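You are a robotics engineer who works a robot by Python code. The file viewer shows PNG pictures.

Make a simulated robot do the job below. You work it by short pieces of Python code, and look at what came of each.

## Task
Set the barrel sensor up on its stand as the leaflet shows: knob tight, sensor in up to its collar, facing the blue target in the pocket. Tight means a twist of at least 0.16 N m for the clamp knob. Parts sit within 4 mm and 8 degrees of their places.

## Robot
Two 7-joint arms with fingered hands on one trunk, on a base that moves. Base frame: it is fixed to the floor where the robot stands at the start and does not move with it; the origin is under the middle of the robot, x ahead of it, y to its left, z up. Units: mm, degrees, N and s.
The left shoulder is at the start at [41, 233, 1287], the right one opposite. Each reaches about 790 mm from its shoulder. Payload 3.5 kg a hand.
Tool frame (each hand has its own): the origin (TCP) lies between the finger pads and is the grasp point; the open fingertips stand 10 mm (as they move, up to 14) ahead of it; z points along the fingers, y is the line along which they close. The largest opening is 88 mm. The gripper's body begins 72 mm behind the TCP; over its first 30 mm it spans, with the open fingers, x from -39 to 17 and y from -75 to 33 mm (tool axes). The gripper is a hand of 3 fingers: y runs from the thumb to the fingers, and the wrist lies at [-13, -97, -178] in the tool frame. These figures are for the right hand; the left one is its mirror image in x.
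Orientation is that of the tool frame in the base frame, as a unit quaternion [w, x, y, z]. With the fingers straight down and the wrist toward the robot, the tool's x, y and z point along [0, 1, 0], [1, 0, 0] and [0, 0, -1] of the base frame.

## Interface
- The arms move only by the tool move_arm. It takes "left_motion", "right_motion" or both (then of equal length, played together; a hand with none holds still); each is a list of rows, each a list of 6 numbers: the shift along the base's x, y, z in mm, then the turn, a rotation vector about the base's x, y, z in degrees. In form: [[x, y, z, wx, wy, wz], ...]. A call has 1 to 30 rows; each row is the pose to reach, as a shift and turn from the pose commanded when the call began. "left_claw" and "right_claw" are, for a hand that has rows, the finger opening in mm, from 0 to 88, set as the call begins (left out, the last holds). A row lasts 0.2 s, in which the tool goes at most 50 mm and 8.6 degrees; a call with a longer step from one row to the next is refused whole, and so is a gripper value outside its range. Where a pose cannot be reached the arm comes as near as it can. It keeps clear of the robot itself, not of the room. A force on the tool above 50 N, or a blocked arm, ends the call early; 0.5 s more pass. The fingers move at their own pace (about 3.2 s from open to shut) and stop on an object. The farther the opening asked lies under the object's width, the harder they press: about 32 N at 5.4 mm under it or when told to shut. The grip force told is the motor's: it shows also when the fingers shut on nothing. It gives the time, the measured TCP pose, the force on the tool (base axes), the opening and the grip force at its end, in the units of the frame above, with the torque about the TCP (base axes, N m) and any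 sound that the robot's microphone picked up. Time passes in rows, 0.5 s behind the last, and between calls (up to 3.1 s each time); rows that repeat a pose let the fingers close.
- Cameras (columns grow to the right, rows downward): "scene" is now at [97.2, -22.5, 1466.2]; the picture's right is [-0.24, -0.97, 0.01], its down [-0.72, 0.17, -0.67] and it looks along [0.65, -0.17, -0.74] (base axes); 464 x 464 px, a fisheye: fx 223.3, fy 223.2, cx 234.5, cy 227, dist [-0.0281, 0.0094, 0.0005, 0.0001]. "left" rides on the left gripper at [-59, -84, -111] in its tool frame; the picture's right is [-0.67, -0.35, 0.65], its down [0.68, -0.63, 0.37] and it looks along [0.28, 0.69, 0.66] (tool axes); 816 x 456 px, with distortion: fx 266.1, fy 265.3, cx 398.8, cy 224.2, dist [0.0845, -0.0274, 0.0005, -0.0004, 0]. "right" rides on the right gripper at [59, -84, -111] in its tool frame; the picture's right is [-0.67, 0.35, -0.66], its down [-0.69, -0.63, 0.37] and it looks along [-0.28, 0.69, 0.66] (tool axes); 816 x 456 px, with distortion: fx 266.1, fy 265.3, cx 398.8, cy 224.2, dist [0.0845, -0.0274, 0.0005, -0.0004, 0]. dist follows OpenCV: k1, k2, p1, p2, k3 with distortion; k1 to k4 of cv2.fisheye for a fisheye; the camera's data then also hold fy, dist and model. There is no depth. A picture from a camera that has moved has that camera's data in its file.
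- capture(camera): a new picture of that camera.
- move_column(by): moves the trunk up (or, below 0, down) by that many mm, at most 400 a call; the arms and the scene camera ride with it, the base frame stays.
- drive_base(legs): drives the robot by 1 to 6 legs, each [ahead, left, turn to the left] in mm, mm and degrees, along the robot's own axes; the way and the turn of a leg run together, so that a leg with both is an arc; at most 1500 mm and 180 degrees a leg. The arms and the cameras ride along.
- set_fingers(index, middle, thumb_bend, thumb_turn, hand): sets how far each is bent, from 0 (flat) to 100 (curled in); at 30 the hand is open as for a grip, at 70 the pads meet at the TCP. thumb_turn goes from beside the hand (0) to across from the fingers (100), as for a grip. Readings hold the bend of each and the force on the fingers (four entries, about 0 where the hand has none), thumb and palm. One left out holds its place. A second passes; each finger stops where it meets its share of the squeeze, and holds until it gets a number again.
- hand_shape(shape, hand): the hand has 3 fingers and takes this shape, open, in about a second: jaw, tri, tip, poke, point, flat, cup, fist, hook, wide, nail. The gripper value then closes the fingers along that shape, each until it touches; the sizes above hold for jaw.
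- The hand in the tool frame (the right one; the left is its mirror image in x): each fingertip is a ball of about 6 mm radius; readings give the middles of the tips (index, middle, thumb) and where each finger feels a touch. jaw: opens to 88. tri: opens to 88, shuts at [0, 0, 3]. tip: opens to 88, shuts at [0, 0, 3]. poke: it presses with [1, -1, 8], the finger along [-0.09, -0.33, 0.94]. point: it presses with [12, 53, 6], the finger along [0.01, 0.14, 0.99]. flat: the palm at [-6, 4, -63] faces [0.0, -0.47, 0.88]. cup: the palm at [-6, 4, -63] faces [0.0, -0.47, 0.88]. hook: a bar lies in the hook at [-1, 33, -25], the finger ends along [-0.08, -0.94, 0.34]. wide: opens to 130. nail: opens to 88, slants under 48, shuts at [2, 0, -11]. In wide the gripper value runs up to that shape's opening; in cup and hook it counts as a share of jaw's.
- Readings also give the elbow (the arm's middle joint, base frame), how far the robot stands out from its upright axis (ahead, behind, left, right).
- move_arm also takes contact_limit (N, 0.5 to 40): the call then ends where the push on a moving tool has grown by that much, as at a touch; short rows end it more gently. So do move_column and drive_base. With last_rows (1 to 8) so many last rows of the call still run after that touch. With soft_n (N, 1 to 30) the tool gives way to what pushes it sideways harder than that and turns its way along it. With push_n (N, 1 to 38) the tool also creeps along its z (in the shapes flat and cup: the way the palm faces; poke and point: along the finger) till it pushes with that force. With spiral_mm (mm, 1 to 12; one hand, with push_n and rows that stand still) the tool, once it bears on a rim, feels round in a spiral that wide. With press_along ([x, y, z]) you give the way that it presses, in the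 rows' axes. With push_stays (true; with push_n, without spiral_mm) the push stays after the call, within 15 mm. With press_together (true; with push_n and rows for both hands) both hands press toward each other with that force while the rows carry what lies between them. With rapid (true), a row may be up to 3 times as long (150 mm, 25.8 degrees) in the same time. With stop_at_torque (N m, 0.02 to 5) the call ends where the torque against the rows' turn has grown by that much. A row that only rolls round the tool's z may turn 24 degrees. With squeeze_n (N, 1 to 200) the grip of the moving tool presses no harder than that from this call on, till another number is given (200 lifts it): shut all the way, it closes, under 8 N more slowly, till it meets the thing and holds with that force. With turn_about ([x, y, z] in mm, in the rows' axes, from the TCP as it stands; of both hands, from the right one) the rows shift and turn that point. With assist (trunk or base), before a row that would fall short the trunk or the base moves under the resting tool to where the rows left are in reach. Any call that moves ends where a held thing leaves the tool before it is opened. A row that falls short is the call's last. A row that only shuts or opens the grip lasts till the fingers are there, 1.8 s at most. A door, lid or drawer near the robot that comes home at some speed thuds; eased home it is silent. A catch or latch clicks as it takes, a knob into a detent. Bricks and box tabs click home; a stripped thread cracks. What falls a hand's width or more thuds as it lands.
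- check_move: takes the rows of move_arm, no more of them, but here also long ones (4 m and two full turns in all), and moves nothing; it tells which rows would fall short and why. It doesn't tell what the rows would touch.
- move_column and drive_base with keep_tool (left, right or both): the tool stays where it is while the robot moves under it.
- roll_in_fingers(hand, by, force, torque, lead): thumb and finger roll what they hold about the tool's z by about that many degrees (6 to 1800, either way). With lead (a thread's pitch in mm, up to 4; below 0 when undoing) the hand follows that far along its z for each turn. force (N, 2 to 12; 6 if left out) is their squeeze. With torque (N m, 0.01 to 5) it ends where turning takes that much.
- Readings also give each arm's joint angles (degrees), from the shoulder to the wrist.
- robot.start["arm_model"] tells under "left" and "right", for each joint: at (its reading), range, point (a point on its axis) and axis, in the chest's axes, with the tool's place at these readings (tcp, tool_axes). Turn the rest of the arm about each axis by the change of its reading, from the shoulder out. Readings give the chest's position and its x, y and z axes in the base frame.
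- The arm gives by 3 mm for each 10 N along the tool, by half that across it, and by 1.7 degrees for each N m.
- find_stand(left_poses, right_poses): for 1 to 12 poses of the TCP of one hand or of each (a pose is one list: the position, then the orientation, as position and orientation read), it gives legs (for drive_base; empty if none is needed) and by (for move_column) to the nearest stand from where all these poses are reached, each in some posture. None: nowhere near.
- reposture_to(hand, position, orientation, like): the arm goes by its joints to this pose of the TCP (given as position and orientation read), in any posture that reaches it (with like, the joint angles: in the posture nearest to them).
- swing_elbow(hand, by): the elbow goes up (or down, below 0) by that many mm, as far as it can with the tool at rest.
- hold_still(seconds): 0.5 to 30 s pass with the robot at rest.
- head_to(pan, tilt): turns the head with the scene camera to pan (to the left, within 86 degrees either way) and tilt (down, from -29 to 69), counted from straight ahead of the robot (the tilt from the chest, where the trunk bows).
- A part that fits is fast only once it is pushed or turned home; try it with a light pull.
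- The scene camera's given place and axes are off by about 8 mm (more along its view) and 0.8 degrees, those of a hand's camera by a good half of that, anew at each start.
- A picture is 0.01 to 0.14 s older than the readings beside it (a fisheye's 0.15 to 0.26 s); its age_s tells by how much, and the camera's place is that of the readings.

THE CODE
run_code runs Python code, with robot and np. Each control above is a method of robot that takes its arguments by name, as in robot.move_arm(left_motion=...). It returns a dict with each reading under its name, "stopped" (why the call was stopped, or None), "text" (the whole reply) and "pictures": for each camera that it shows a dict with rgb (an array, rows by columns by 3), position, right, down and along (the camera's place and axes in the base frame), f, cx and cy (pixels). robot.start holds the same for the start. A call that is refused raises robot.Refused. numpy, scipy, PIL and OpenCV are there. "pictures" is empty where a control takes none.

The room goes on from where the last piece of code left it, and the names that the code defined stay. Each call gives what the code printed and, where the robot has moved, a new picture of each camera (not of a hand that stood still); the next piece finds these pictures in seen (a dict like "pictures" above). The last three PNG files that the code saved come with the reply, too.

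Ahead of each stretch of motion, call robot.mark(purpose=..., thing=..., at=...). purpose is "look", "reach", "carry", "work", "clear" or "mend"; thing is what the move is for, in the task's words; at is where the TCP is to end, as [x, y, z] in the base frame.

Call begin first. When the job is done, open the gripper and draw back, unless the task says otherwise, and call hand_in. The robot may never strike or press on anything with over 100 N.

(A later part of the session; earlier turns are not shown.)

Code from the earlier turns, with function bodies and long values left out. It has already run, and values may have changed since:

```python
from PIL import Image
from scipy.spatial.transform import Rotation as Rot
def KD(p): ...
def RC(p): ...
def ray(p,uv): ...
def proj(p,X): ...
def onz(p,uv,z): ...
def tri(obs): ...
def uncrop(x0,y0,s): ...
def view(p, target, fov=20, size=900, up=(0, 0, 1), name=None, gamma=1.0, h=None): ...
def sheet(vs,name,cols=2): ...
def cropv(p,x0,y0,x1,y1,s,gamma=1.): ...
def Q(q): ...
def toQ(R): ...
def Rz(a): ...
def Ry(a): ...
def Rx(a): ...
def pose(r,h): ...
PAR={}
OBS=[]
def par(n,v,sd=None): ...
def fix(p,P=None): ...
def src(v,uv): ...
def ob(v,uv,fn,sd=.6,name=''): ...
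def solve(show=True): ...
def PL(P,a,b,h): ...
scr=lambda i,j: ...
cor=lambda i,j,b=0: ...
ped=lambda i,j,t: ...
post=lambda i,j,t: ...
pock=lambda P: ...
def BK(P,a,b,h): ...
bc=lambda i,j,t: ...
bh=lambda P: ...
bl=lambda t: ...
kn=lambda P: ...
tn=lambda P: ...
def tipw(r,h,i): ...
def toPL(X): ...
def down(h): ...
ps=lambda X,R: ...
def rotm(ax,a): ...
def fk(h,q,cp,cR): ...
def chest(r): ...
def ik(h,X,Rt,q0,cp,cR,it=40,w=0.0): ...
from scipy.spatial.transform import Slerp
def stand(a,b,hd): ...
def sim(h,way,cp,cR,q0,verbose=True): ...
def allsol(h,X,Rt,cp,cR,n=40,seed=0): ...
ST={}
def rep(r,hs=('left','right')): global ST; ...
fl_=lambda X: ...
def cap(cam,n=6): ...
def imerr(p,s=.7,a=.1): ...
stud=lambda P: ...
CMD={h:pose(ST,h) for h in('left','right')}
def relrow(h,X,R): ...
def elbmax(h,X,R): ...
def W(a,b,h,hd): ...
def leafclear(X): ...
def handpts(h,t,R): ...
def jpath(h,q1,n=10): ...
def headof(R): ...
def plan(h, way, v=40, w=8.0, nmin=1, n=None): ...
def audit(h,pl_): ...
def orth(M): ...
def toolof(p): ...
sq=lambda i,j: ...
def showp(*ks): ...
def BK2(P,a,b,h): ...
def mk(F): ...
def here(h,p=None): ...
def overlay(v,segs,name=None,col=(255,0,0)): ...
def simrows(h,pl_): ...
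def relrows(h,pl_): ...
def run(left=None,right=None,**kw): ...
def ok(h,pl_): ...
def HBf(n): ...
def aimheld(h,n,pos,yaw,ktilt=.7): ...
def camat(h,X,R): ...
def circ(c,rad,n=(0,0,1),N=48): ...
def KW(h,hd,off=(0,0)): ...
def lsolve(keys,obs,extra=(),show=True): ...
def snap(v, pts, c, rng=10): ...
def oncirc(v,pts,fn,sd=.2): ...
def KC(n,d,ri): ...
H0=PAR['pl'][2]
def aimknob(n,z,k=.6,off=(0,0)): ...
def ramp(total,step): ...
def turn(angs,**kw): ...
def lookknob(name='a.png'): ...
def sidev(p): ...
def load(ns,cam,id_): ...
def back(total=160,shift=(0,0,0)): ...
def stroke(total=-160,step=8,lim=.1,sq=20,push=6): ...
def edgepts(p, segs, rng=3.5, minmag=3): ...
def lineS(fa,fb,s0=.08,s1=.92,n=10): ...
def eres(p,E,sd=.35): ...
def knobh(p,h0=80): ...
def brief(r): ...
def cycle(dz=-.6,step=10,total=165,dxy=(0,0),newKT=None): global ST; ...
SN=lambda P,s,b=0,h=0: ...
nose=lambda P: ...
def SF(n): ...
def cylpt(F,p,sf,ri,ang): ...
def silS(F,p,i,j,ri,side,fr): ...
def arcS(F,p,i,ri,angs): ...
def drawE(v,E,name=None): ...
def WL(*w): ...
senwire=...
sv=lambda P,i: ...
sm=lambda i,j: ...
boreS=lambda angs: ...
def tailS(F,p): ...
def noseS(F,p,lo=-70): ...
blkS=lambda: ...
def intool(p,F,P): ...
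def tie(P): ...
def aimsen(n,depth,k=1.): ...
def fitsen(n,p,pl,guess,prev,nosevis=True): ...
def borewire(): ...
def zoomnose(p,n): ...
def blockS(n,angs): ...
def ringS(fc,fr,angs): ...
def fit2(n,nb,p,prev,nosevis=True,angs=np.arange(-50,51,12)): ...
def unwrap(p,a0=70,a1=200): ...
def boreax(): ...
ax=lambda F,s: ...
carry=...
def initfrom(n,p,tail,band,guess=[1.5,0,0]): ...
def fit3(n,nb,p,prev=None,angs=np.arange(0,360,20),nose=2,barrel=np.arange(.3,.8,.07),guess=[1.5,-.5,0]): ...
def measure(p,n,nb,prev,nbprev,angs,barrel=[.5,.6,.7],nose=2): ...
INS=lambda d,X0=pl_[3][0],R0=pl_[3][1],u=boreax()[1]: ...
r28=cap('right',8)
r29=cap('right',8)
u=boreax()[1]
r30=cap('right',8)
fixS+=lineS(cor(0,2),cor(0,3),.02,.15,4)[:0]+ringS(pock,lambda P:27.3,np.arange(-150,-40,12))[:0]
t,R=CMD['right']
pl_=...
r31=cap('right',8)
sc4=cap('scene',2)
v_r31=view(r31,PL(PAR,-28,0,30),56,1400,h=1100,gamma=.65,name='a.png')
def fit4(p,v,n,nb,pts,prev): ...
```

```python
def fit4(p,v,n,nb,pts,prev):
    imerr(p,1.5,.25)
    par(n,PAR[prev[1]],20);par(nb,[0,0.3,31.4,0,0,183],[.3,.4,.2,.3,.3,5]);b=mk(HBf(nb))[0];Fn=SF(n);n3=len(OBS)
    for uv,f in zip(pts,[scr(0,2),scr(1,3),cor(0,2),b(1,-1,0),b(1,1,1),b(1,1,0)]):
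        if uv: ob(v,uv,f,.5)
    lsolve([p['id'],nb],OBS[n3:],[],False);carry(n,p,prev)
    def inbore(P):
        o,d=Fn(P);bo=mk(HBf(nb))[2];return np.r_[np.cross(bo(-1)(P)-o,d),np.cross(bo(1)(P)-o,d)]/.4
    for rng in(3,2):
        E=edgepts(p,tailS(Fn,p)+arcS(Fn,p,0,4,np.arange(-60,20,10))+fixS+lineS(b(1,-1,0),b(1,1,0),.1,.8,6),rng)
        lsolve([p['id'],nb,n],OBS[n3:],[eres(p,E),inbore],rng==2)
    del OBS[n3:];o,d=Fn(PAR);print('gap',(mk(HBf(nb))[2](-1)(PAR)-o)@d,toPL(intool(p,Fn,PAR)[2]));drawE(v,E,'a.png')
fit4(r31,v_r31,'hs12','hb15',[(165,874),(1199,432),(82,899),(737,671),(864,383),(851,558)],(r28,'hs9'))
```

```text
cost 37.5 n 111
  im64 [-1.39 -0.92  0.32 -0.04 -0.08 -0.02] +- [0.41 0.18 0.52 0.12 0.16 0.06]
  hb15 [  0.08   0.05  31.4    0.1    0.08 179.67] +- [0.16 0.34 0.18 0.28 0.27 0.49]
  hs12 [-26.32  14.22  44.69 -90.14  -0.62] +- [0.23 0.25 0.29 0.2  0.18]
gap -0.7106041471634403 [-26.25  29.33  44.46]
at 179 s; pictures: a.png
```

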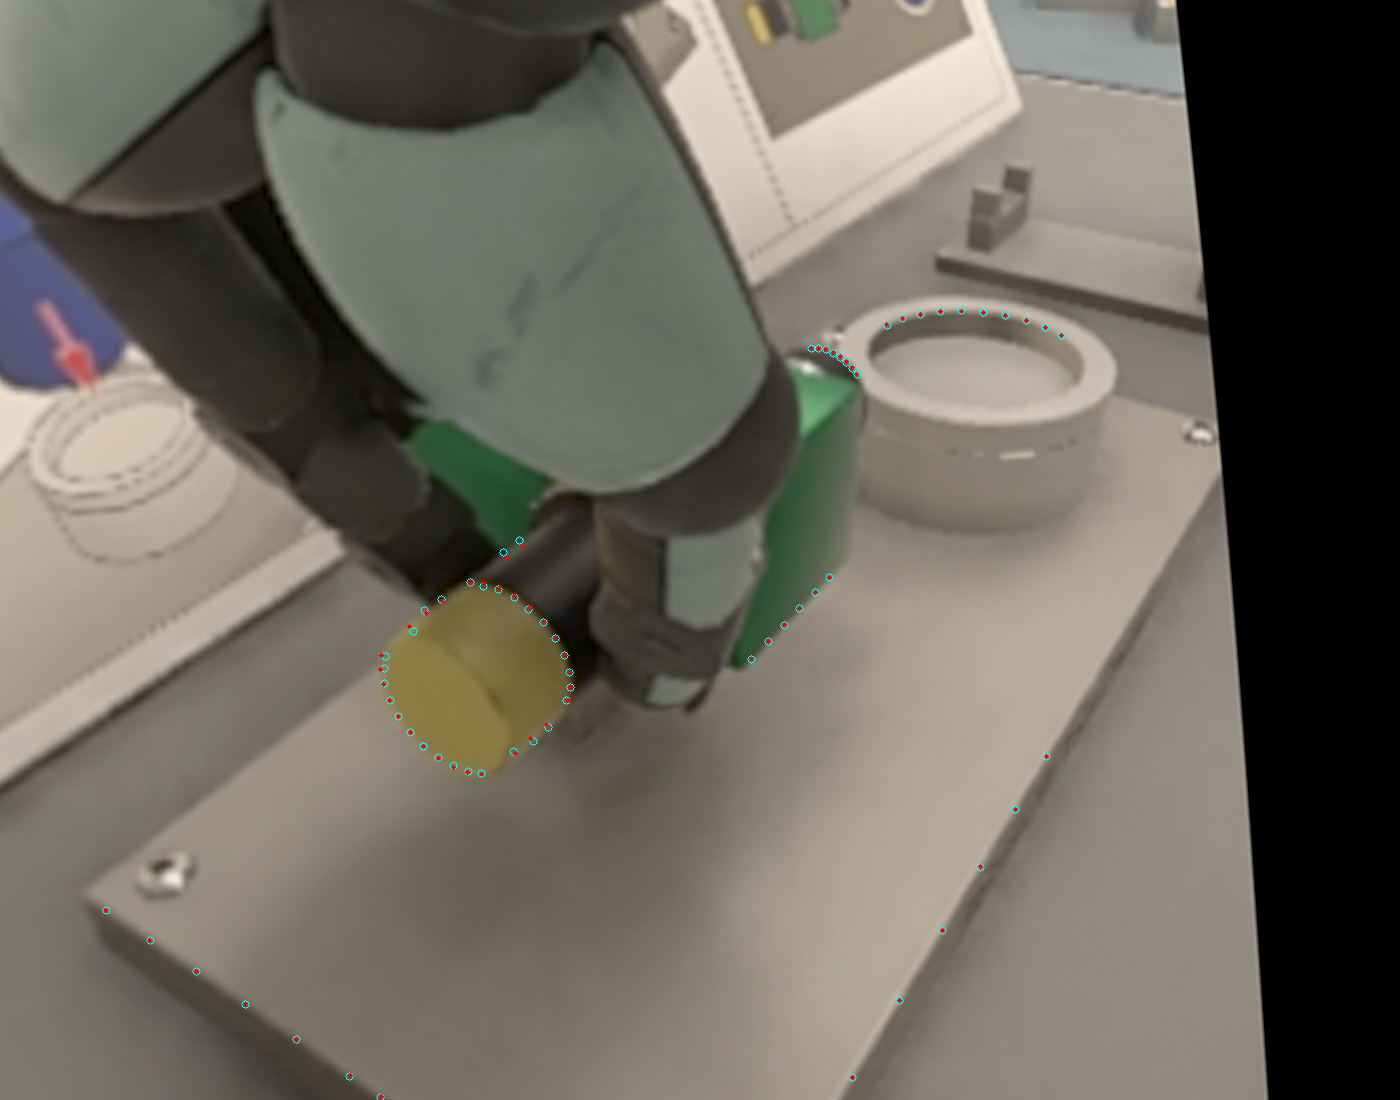

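```python
print(toPL(CMD['right'][0]), CMD['right'][1].round(3))
print(toPL(CMD['left'][0]), CMD['left'][1].round(3))
print(ST['text'])
```

```text
[-24.6   31.26  44.65] [[ 0.32  0.94 -0.14]
 [ 0.89 -0.34 -0.29]
 [-0.32 -0.04 -0.95]]
[-87.04 238.07 110.3 ] [[ 0.82  0.57  0.  ]
 [ 0.57 -0.82  0.  ]
 [ 0.    0.   -1.  ]]
t: 178.7
left_position: [675.3, 98.3, 982.3]
left_orientation: [-0.001, 0.956, 0.294, -0.001]
left_force: [0.1, -0.2, -0.4]
left_mean force: [-0.01, 0.05, 0.19]
left_torque: [0.02, 0.01, -0.01]
left_opening: 62.1
left_grip_force: 0.1
left_shape: jaw
left_bend: [42.0, 42.0, 42.0, 99.0]
left_finger forces: [0.0, 0.0, 0.1, 0.0, 0.0, 0.1]
left_fingertips: [[-5.0, 37.1, 3.8], [9.9, 36.2, 2.9], [0.1, -38.2, 2.1]]
left_joint angles: [22.0, 21.7, 9.0, 105.5, 89.0, -120.7, 6.5]
left_elbow: [384.1, 221.3, 1011.2]
right_position: [659.6, -118.8, 916.8]
right_orientation: [0.079, 0.807, 0.567, -0.145]
right_force: [-1.4, 1.1, -1.0]
right_mean force: [-1.29, 1.17, -0.66]
right_torque: [0.01, -0.01, -0.02]
right_opening: 13.1
right_grip_force: 12.6
right_shape: tip
right_bend: [65.0, 100.0, 64.0, 100.0]
right_finger forces: [10.9, 0.0, 0.0, 0.0, 12.2, 0.0]
right_fingertips: [[1.1, 11.4, 3.2], [-7.3, -1.7, -49.9], [0.0, -13.3, 2.3]]
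right_touch: [[0.5, 7.8, 1.7], -, [0.6, -9.7, 1.6]]
right_joint angles: [78.6, 3.2, -88.1, 66.1, 82.1, -112.9, 128.4]
right_elbow: [481.7, -295.8, 1184.6]
right joints allow a turn about the tool's z of: [30.0, -120.0]
trunk travel left (down, up): [-339.0, 115.0]
robot x, y, heading: [186.0, -106.1, -6.9]
stands out: [515.0, 258.0, 406.0, 308.0]
chest position: [170.6, -99.4, 1263.3]
chest axes: [[0.9917, -0.1222, -0.039], [0.1222, 0.9925, -0.0014], [0.0389, -0.0033, 0.9992]]
head pan, tilt: [-13.8, 45.6]
at 179 s; pictures: none, as the robot has not moved
```

```python
pS=fix(cap('scene',8)); pL=fix(cap('left',8)); pR=fix(cap('right',8))
Image.fromarray(np.vstack([pL['rgb'],pR['rgb']])).save('hands.png')
v=view(pS,PL(PAR,-40,60,20),55,1100,h=700,name='scene.png',gamma=.8)
B=bl(1)(PAR); print(B,toPL(B),toPL(bl(0)(PAR)),toPL(pock(PAR)),PAR['pkr'])
v1=view(pL,PL(PAR,-87,238,12),40,800,gamma=.8)
overlay(v1,[circ(B,19.5,(0,0,1)),circ(bl(0)(PAR),19.5,(0,0,1))],'blue.png')
```

```text
im66 scene [ 280.5 -133.8 1466.1] [0. 0. 0.]
im67 left [ 577.6  135.2 1092.4] [0. 0. 0.]
im68 right [ 615.7   -3.8 1004.8] [0. 0. 0.]
[673.36  97.92 903.6 ] [-87.19 237.62  32.05] [-87.19 237.62 -10.46] [-27.17 -95.2   23.38] [27.5  21.11]
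at 179 s; pictures: hands.png, scene.png, blue.png
```

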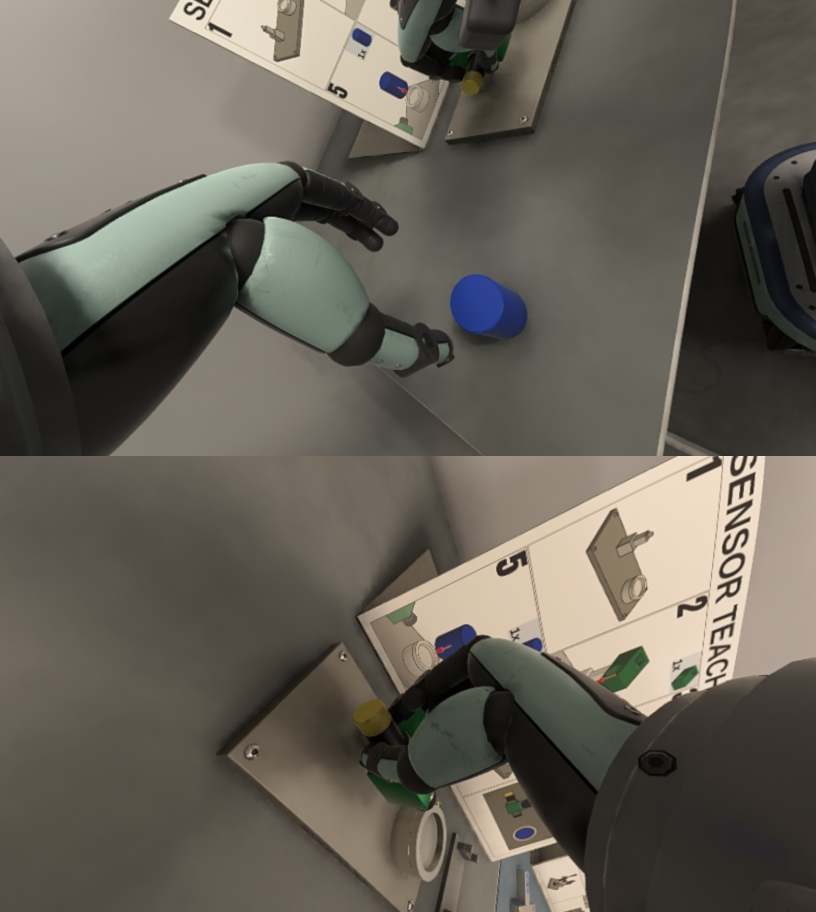

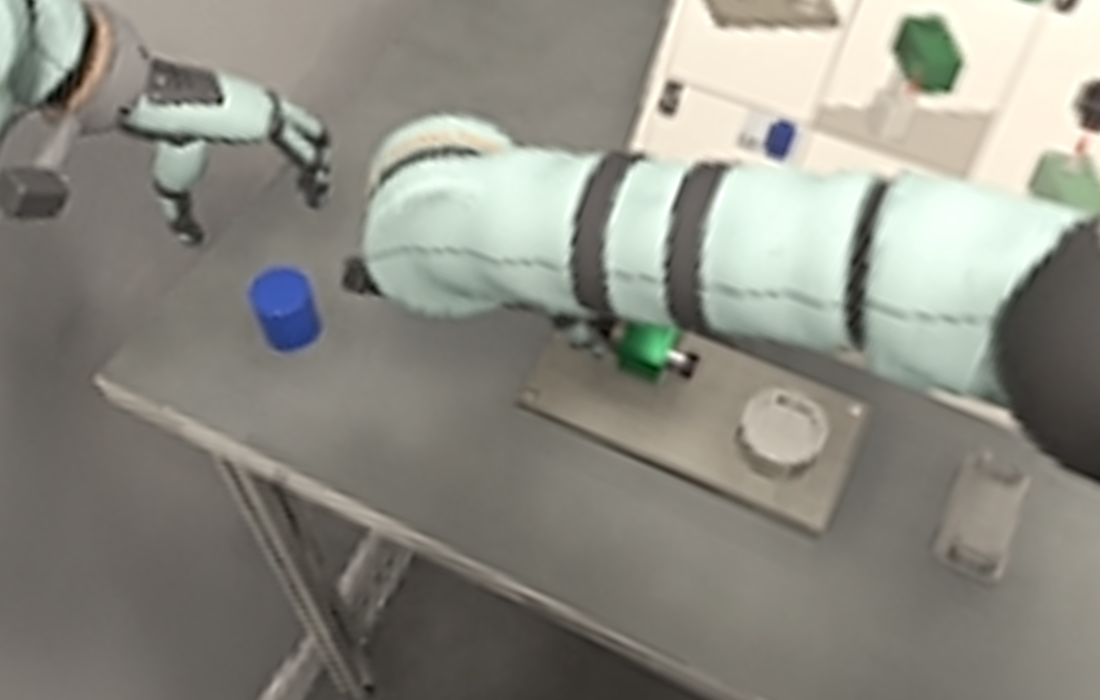

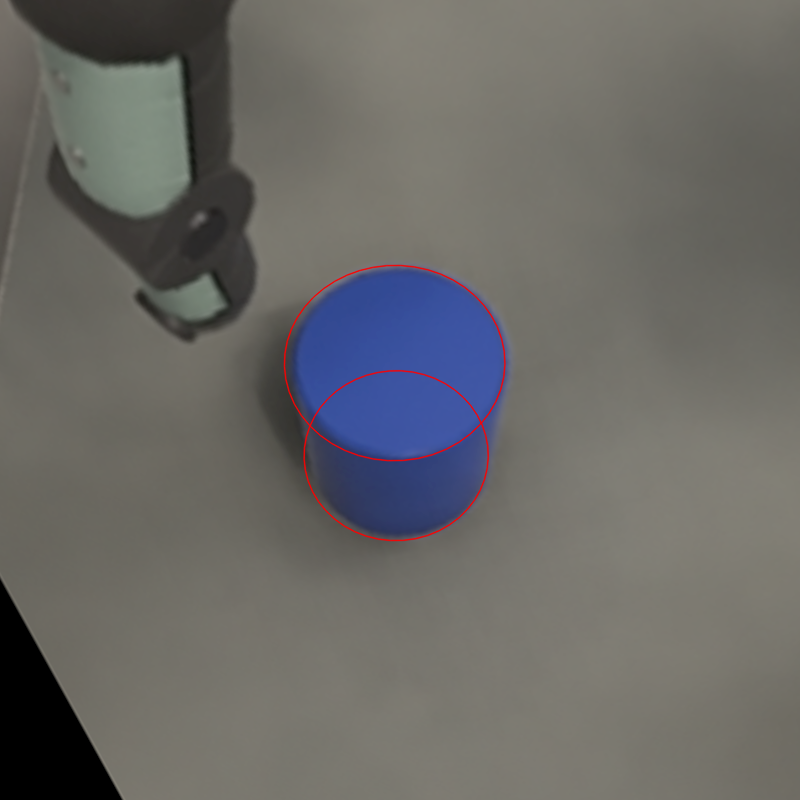

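```python
X0,R0=CMD['right']; up1=X0-R0[:,2]*45; up2=X0-R0[:,2]*60+np.array([0,0,25.])
print(toPL(up1),toPL(up2))
Xe,Re=W(-110,-255,90,55)
mid=Slerp([0,1],Rot.from_matrix([R0,Re]))
way=[(up1,R0),(PL(PAR,-45,35,125),mid(.12).as_matrix()),(PL(PAR,-95,-90,135),mid(.55).as_matrix()),(Xe,Re)]
rows=plan('right',way,v=32,w=7)
print(len(rows))
for x,r in rows: print(toPL(x).round(0),round(headof(r)-PAR['pl'][2],1) if np.isscalar(headof(r)) else headof(r))
print(ok('right',rows)); print(audit('right',rows))
simrows('right',rows)
```

```text
[-23.1   45.68  87.25] [-22.6   50.49 126.45]
13
[-23.  39.  60.] 0.1
[-23.  46.  87.] 0.1
[-38.  38. 120.] 5.0
[-56.  24. 128.] 10.7
[-71.  -6. 132.] 16.7
[-83. -43. 134.] 22.7
[-93. -81. 135.] 28.7
[-100. -113.  134.] 34.0
[-105. -145.  129.] 38.9
[-109. -178.  120.] 43.8
[-111. -212.  108.] 48.7
[-111. -240.   97.] 52.8
[-110. -255.   90.] 55.0
True
13 rows; leaf 49.0 elbmax 
None
[-23.  39.  60.] [  80.    3.  -87.   65.   83. -113.  127.] e 0.0 sv 1.34 [-131. -190.  321.]
[-23.  46.  87.] [  83.    3.  -85.   66.   87. -117.  128.] e 0.0 sv 1.36 [-128. -187.  336.]
[-38.  38. 120.] [  85.    9.  -83.   79.   90. -120.  131.] e 0.0 sv 1.62 [-111. -210.  356.]
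[-56.  24. 128.] [  84.   15.  -83.   91.   89. -120.  131.] e 0.0 sv 1.59 [ -99. -237.  360.]
[-71.  -6. 132.] [  82.   22.  -82.  104.   86. -118.  130.] e 0.0 sv 1.48 [ -88. -278.  360.]
[-83. -43. 134.] [  79.   31.  -82.  116.   82. -114.  126.] e 0.0 sv 1.36 [ -83. -328.  358.]
[-93. -81. 135.] [  74.   40.  -80.  126.   76. -109.  119.] e 0.0 sv 1.26 [ -86. -381.  353.]
[-100. -113.  134.] [  70.   49.  -79.  133.   70. -102.  110.] e 0.0 sv 1.20 [ -98. -429.  350.]
[-105. -145.  129.] [ 65.  58. -77. 138.  63. -92. 100.] e 0.0 sv 1.16 [-118. -477.  351.]
[-109. -178.  120.] [ 60.  67. -77. 141.  57. -79.  88.] e 0.0 sv 1.15 [-147. -523.  358.]
[-111. -212.  108.] [ 54.  76. -77. 141.  51. -63.  75.] e 0.0 sv 1.15 [-179. -561.  372.]
[-111. -240.   97.] [ 51.  83. -78. 140.  48. -49.  63.] e 0.0 sv 1.05 [-205. -583.  388.]
[-110. -255.   90.] [ 50.  86. -79. 138.  47. -41.  57.] e 0.0 sv 0.93 [-216. -591.  396.]
at 179 s; pictures: scene
```

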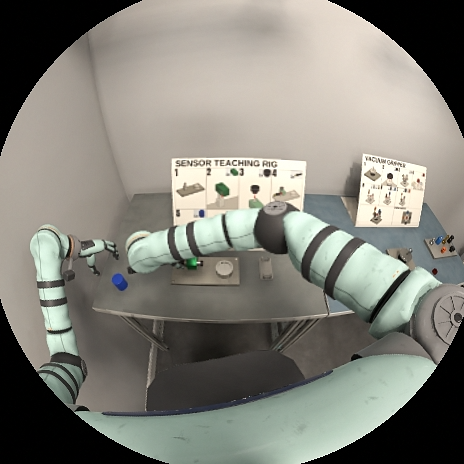

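```python
Xe,Re=W(-105,-255,90,45)
mid=Slerp([0,1],Rot.from_matrix([R0,Re]))
way=[(up1,R0),(PL(PAR,-48,35,125),mid(.12).as_matrix()),(PL(PAR,-95,-90,135),mid(.55).as_matrix()),(Xe,Re)]
rows=plan('right',way,v=30,w=7)
rows=[(X0,R0)]*4+[(X0-R0[:,2]*5,R0)]+rows
assert ok('right',rows); audit('right',rows)
robot.mark(purpose='clear',thing='barrel sensor',at=fl_(Xe))
r=run(right=rows+[rows[-1]],right_claw=36)
pS=fix(cap('scene',8)); pL=fix(cap('left',8)); pR=fix(cap('right',8))
Image.fromarray(np.vstack([pL['rgb'],pR['rgb']])).save('hands.png')
T=PL(PAR,-22,5,42)
vs=[view(pS,T,14,600,gamma=.7),view(pL,T,24,600,gamma=.7),view(pR,T,22,600,gamma=.7)]
sheet(vs+[overlay(v,senwire(SF('hs12')(PAR)) if callable(SF('hs12')) else senwire(SF('hs12'))) for v in vs],'sens.png',3)
```

```text
19 rows; leaf 43.0 elbmax 
miss right [-0.29  2.23 -1.45] [-0.1   0.06 -0.08]
t 184.7 stopped None
  * right joints allow a turn about the tool's z of [60.0, -20.0]
right [ 485.7 -355.8  960.1] PL [-106.05 -253.01   88.55] hd 44.92 z [-0.06 -0.1 ] F [-0.1, -1.5, -0.4] T [-0.02, 0.01, -0.01] open 35.9 0.1
   q [49.9, 83.7, -79.1, 140.3, 41.9, -51.9, 75.1] elb [-211. -591.  387.] tips [[-0.1, 23.8, 3.9], [-7.0, -3.3, -40.0], [-0.2, -24.9, 3.1]] ff [0.1, 0.0, 0.1, 0.0, 0.0, 0.1]
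im69 scene [ 279.3 -136.3 1466.1] [0. 0. 0.]
im70 left [ 578.3  133.3 1093.6] [0. 0. 0.]
im71 right [ 385.3 -337.9 1070.2] [0. 0. 0.]
Traceback (most recent call last):
  File "code86", line 13, in <module>
    sheet(vs+[overlay(v,senwire(SF('hs12')(PAR)) if callable(SF('hs12')) else senwire(SF('hs12'))) for v in vs],'sens.png',3)
                        ~~~~~~~^^^^^^^^^^^^^^^^^
  File "code60", line 11, in senwire
    o,d=F(PAR);return [circ(o+d*sv(PAR,i),PAR['sr'][k],d) for i,k in[(3,3),(2,3),(1,1),(4,1),(0,4)]]
        ~^^^^^
TypeError: 'tuple' object is not callable
at 185 s; pictures: scene, right, hands.png
```

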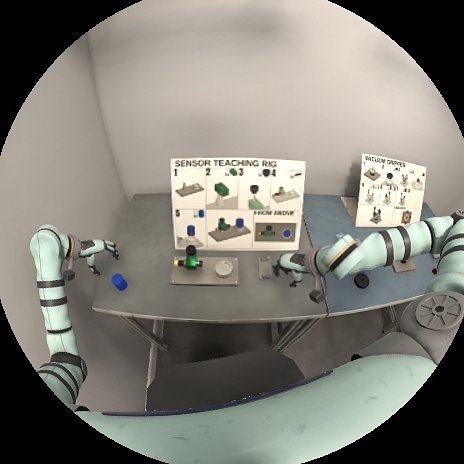

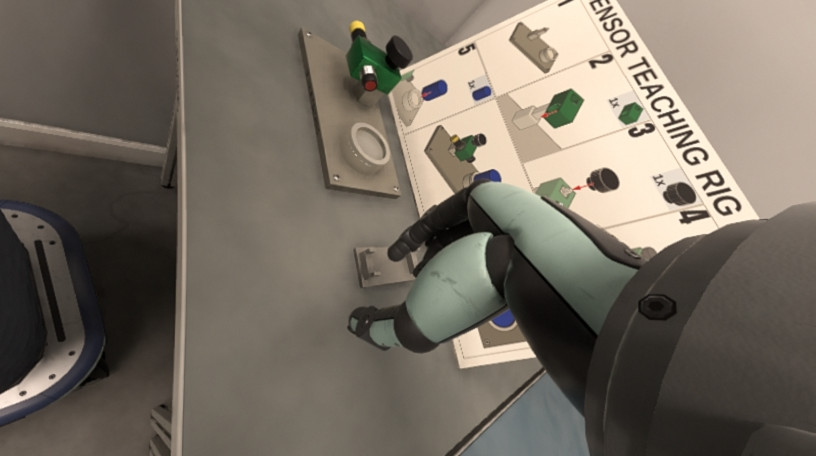

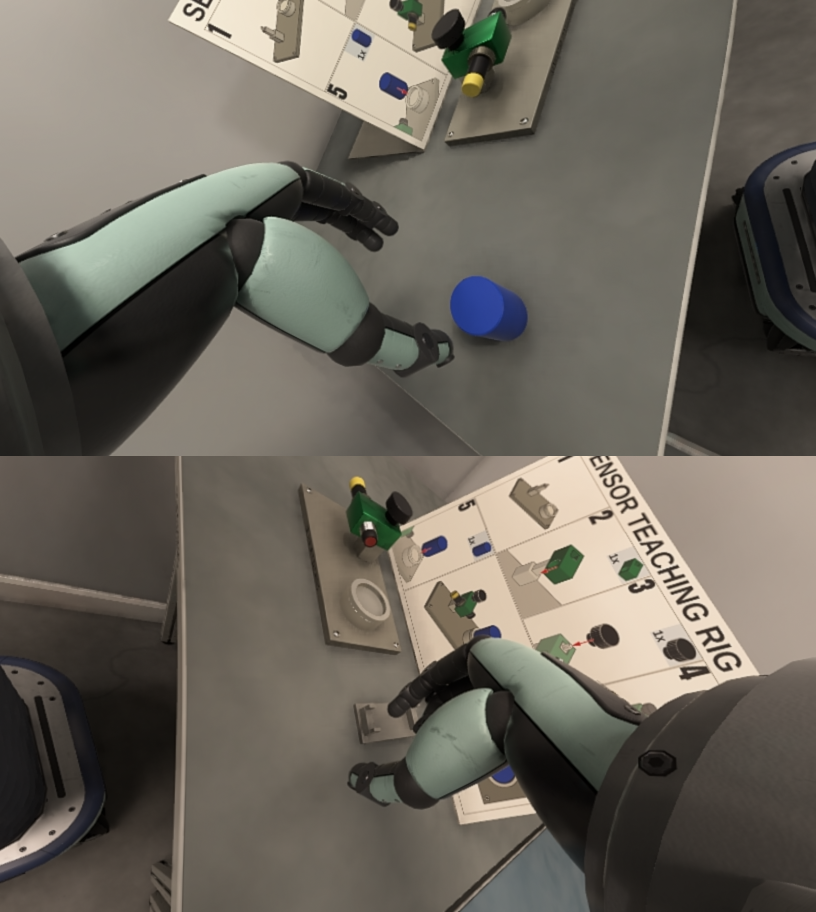

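```python
sheet(vs+[overlay(v,senwire(SF('hs12'))) for v in vs],'sens.png',3)
def LF(b,h): return PL(PAR,60+.577*(h+8),b,h)
v1=view(pR,LF(0,35),24,700,gamma=1.1); v2=view(pR,LF(-110,35),26,700,gamma=1.1); v3=view(pS,LF(-250,40),22,700); v4=view(pL,LF(10,35),26,700)
sheet([v1,v2,v3,v4],'leaf.png',2)
v1=view(pL,PL(PAR,-87,238,12),40,800,gamma=.8)
a=overlay(v1,[circ(B,19.5,(0,0,1)),circ(bl(0)(PAR),19.5,(0,0,1))])
v2=view(pR,pock(PAR),18,800,gamma=.9); b=overlay(v2,[circ(pock(PAR),21.1),circ(pock(PAR),27.5)])
sheet([a,b],'blue.png')
```

```text
at 185 s; pictures: sens.png, leaf.png, blue.png
```

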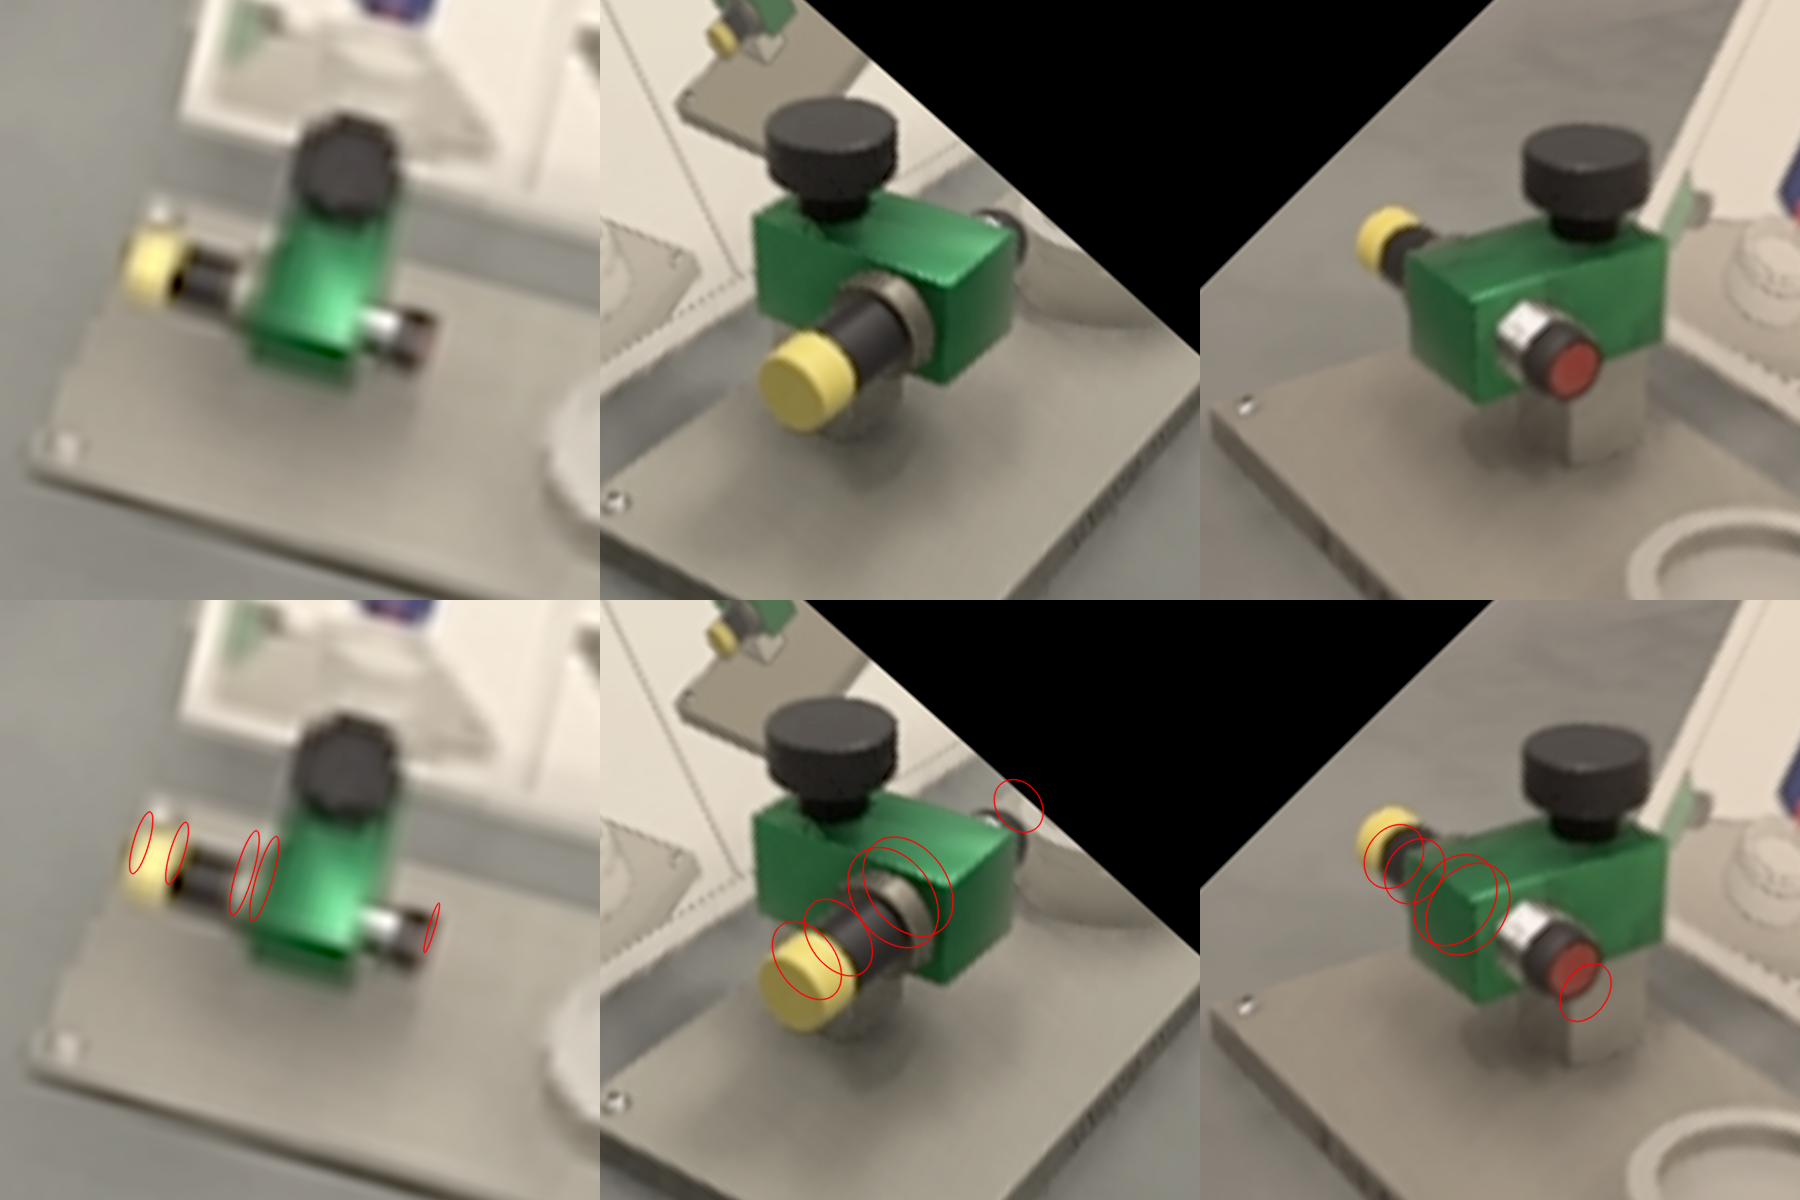

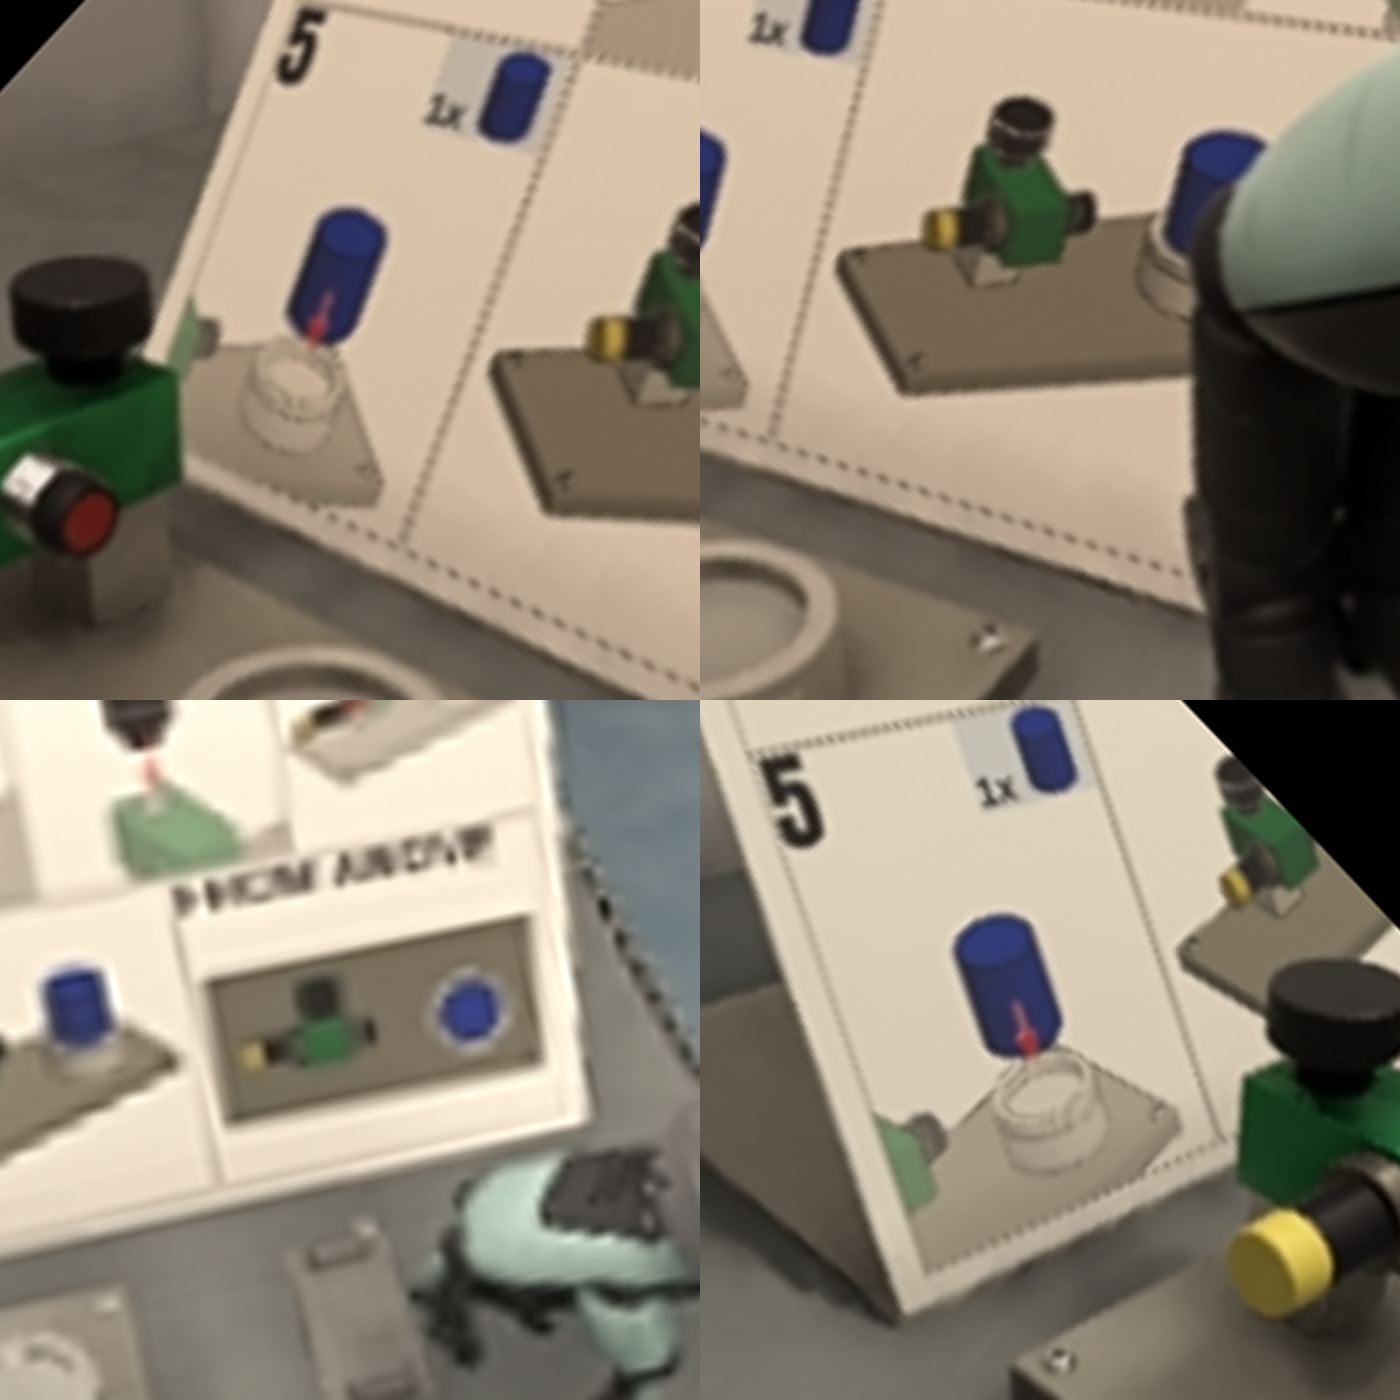

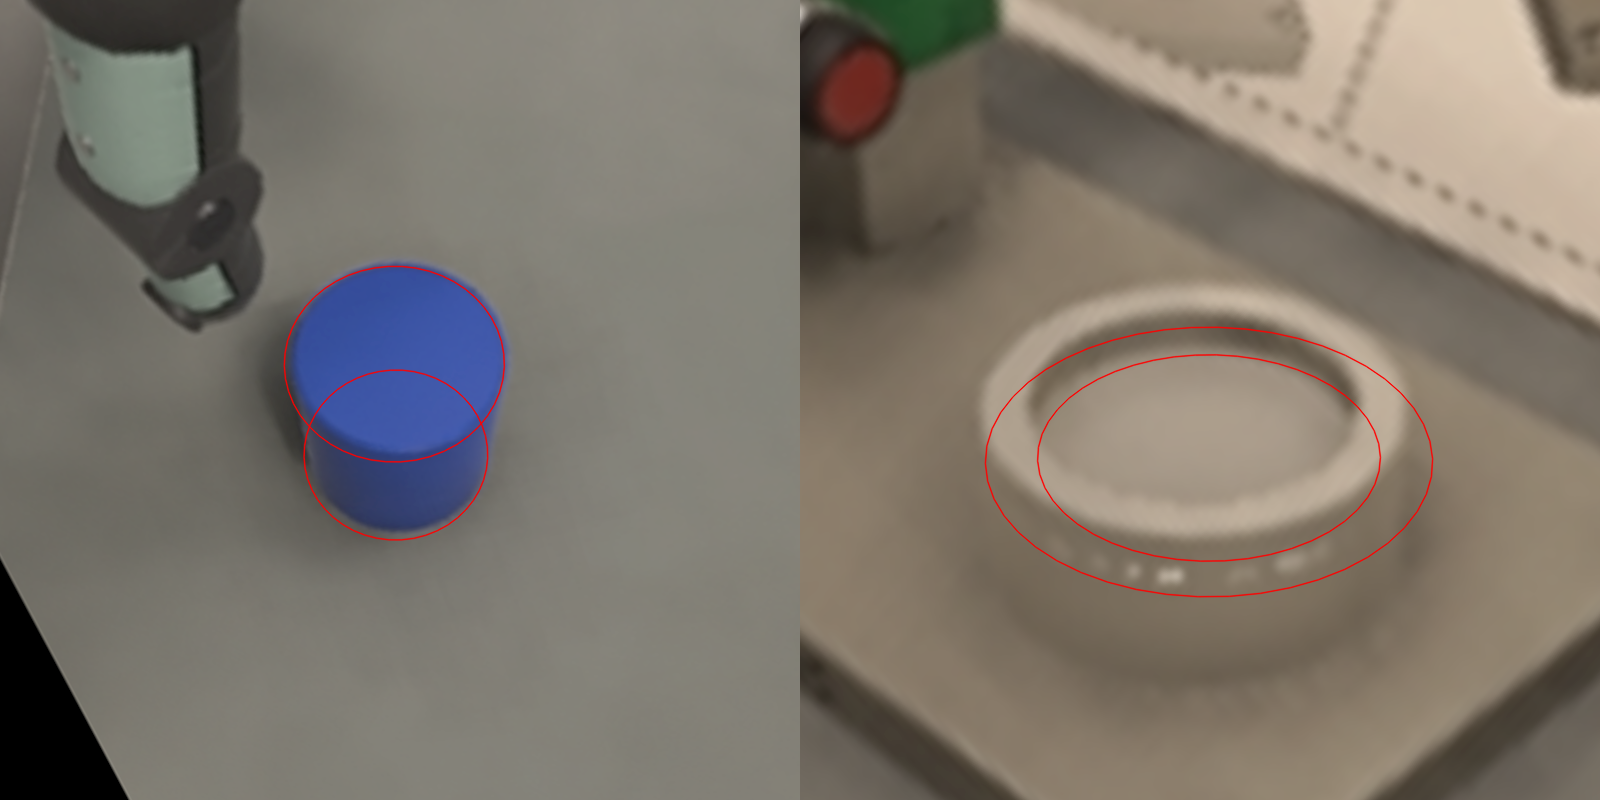

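```python
pS=cap('scene',8); pL=cap('left',8); pR=cap('right',8)
v1=view(pL,PL(PAR,-87,238,12),40,800,gamma=.8)
a=overlay(v1,[circ(B,19.5,(0,0,1)),circ(bl(0)(PAR),19.5,(0,0,1))])
v2=view(pR,pock(PAR),18,800,gamma=.9); b=overlay(v2,[circ(pock(PAR),21.1),circ(pock(PAR),27.5)])
sheet([a,b],'blue.png')
vs=[view(pS,T,14,600,gamma=.7),view(pL,T,24,600,gamma=.7),view(pR,T,22,600,gamma=.7)]
sheet([overlay(v,senwire(SF('hs12'))) for v in vs],'sens.png',3)
```

```text
im72 scene [ 279.3 -136.3 1466.1] [0. 0. 0.]
im73 left [ 578.3  133.3 1093.6] [0. 0. 0.]
im74 right [ 385.3 -337.9 1070.2] [0. 0. 0.]
at 185 s; pictures: blue.png, sens.png
```

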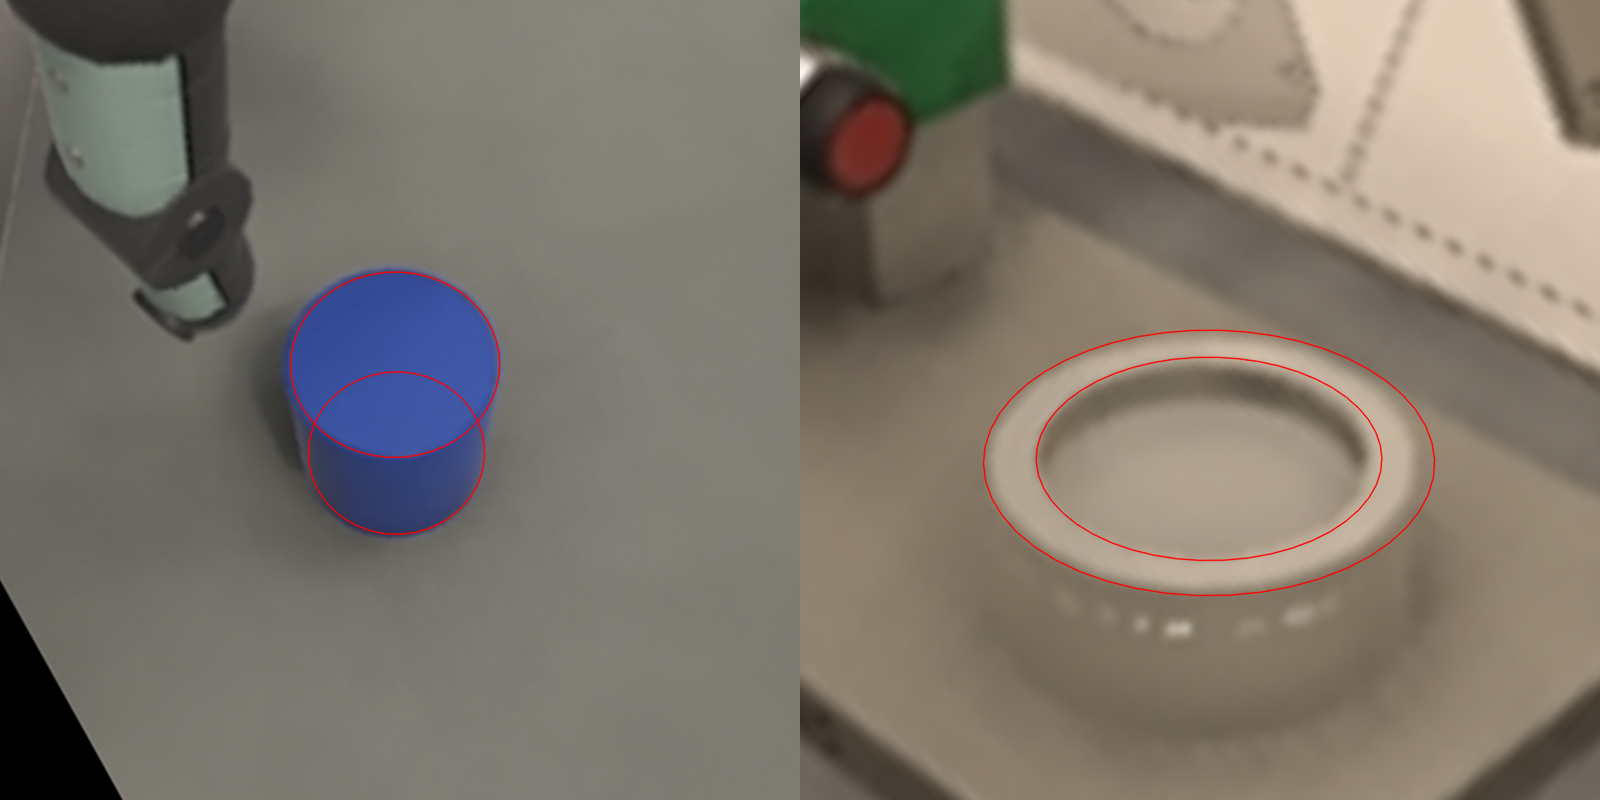

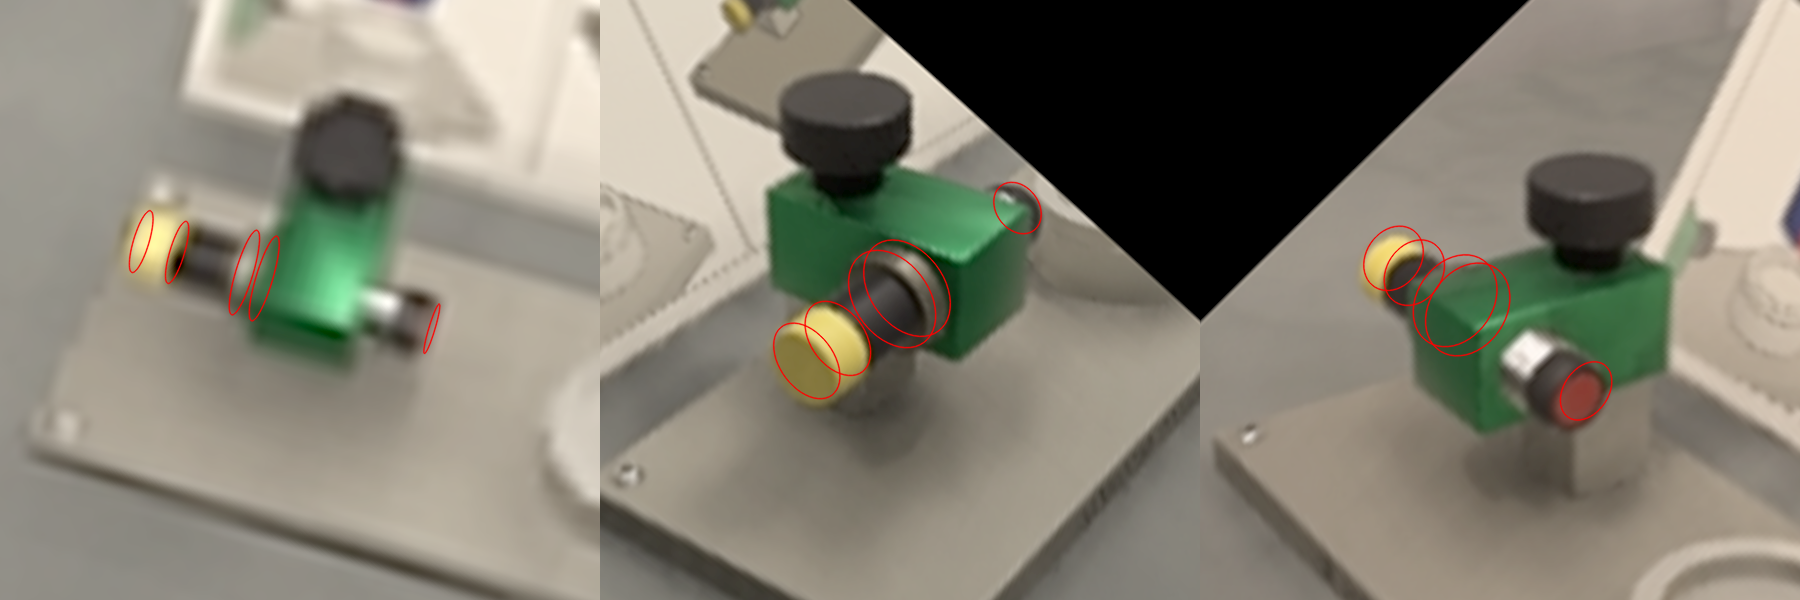

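```python
Xg,Rg=W(-88.2,236.2,20,-35)
rows=plan('left',[(Xg,Rg)],v=10,w=5)
assert ok('left',rows); simrows('left',rows[-1:])
robot.mark(purpose='reach',thing='blue target',at=fl_(Xg))
r=run(left=rows,contact_limit=4)
pL=cap('left',8)
v1=view(pL,PL(PAR,-87,238,12),50,900,gamma=.7)
a=overlay(v1,[circ(B,20,(0,0,1)),circ(bl(0)(PAR),20,(0,0,1))],'blue.png')
```

```text
[-88. 236.  20.] [  16.   13.   11.   96.   74. -107.  -14.] e 0.0 sv 1.68 [-420.  210.  117.]
miss left [-0.22 -0.53 -0.65] [ 0.11  0.03 -0.54]
t 188.7 stopped None
  * left joints allow a turn about the tool's z of [230.0, -70.0]
left [671.7  96.4 890.9] PL [-88.22 235.63  19.35] hd -35.54 z [-0.03  0.11] F [0.5, 0.3, 0.1] T [0.0, 0.0, -0.04] open 62.1 0.1
   q [16.1, 14.7, 9.6, 96.7, 75.1, -106.0, -13.4] elb [-422.  213.  122.] tips [[-5.0, 37.1, 3.8], [9.9, 36.2, 2.9], [0.1, -38.2, 2.1]] ff [0.1, 0.0, 0.0, 0.1, 0.0, 0.0]
im75 left [ 575.2  131.7 1003. ] [0. 0. 0.]
at 189 s; pictures: scene, left, blue.png
```

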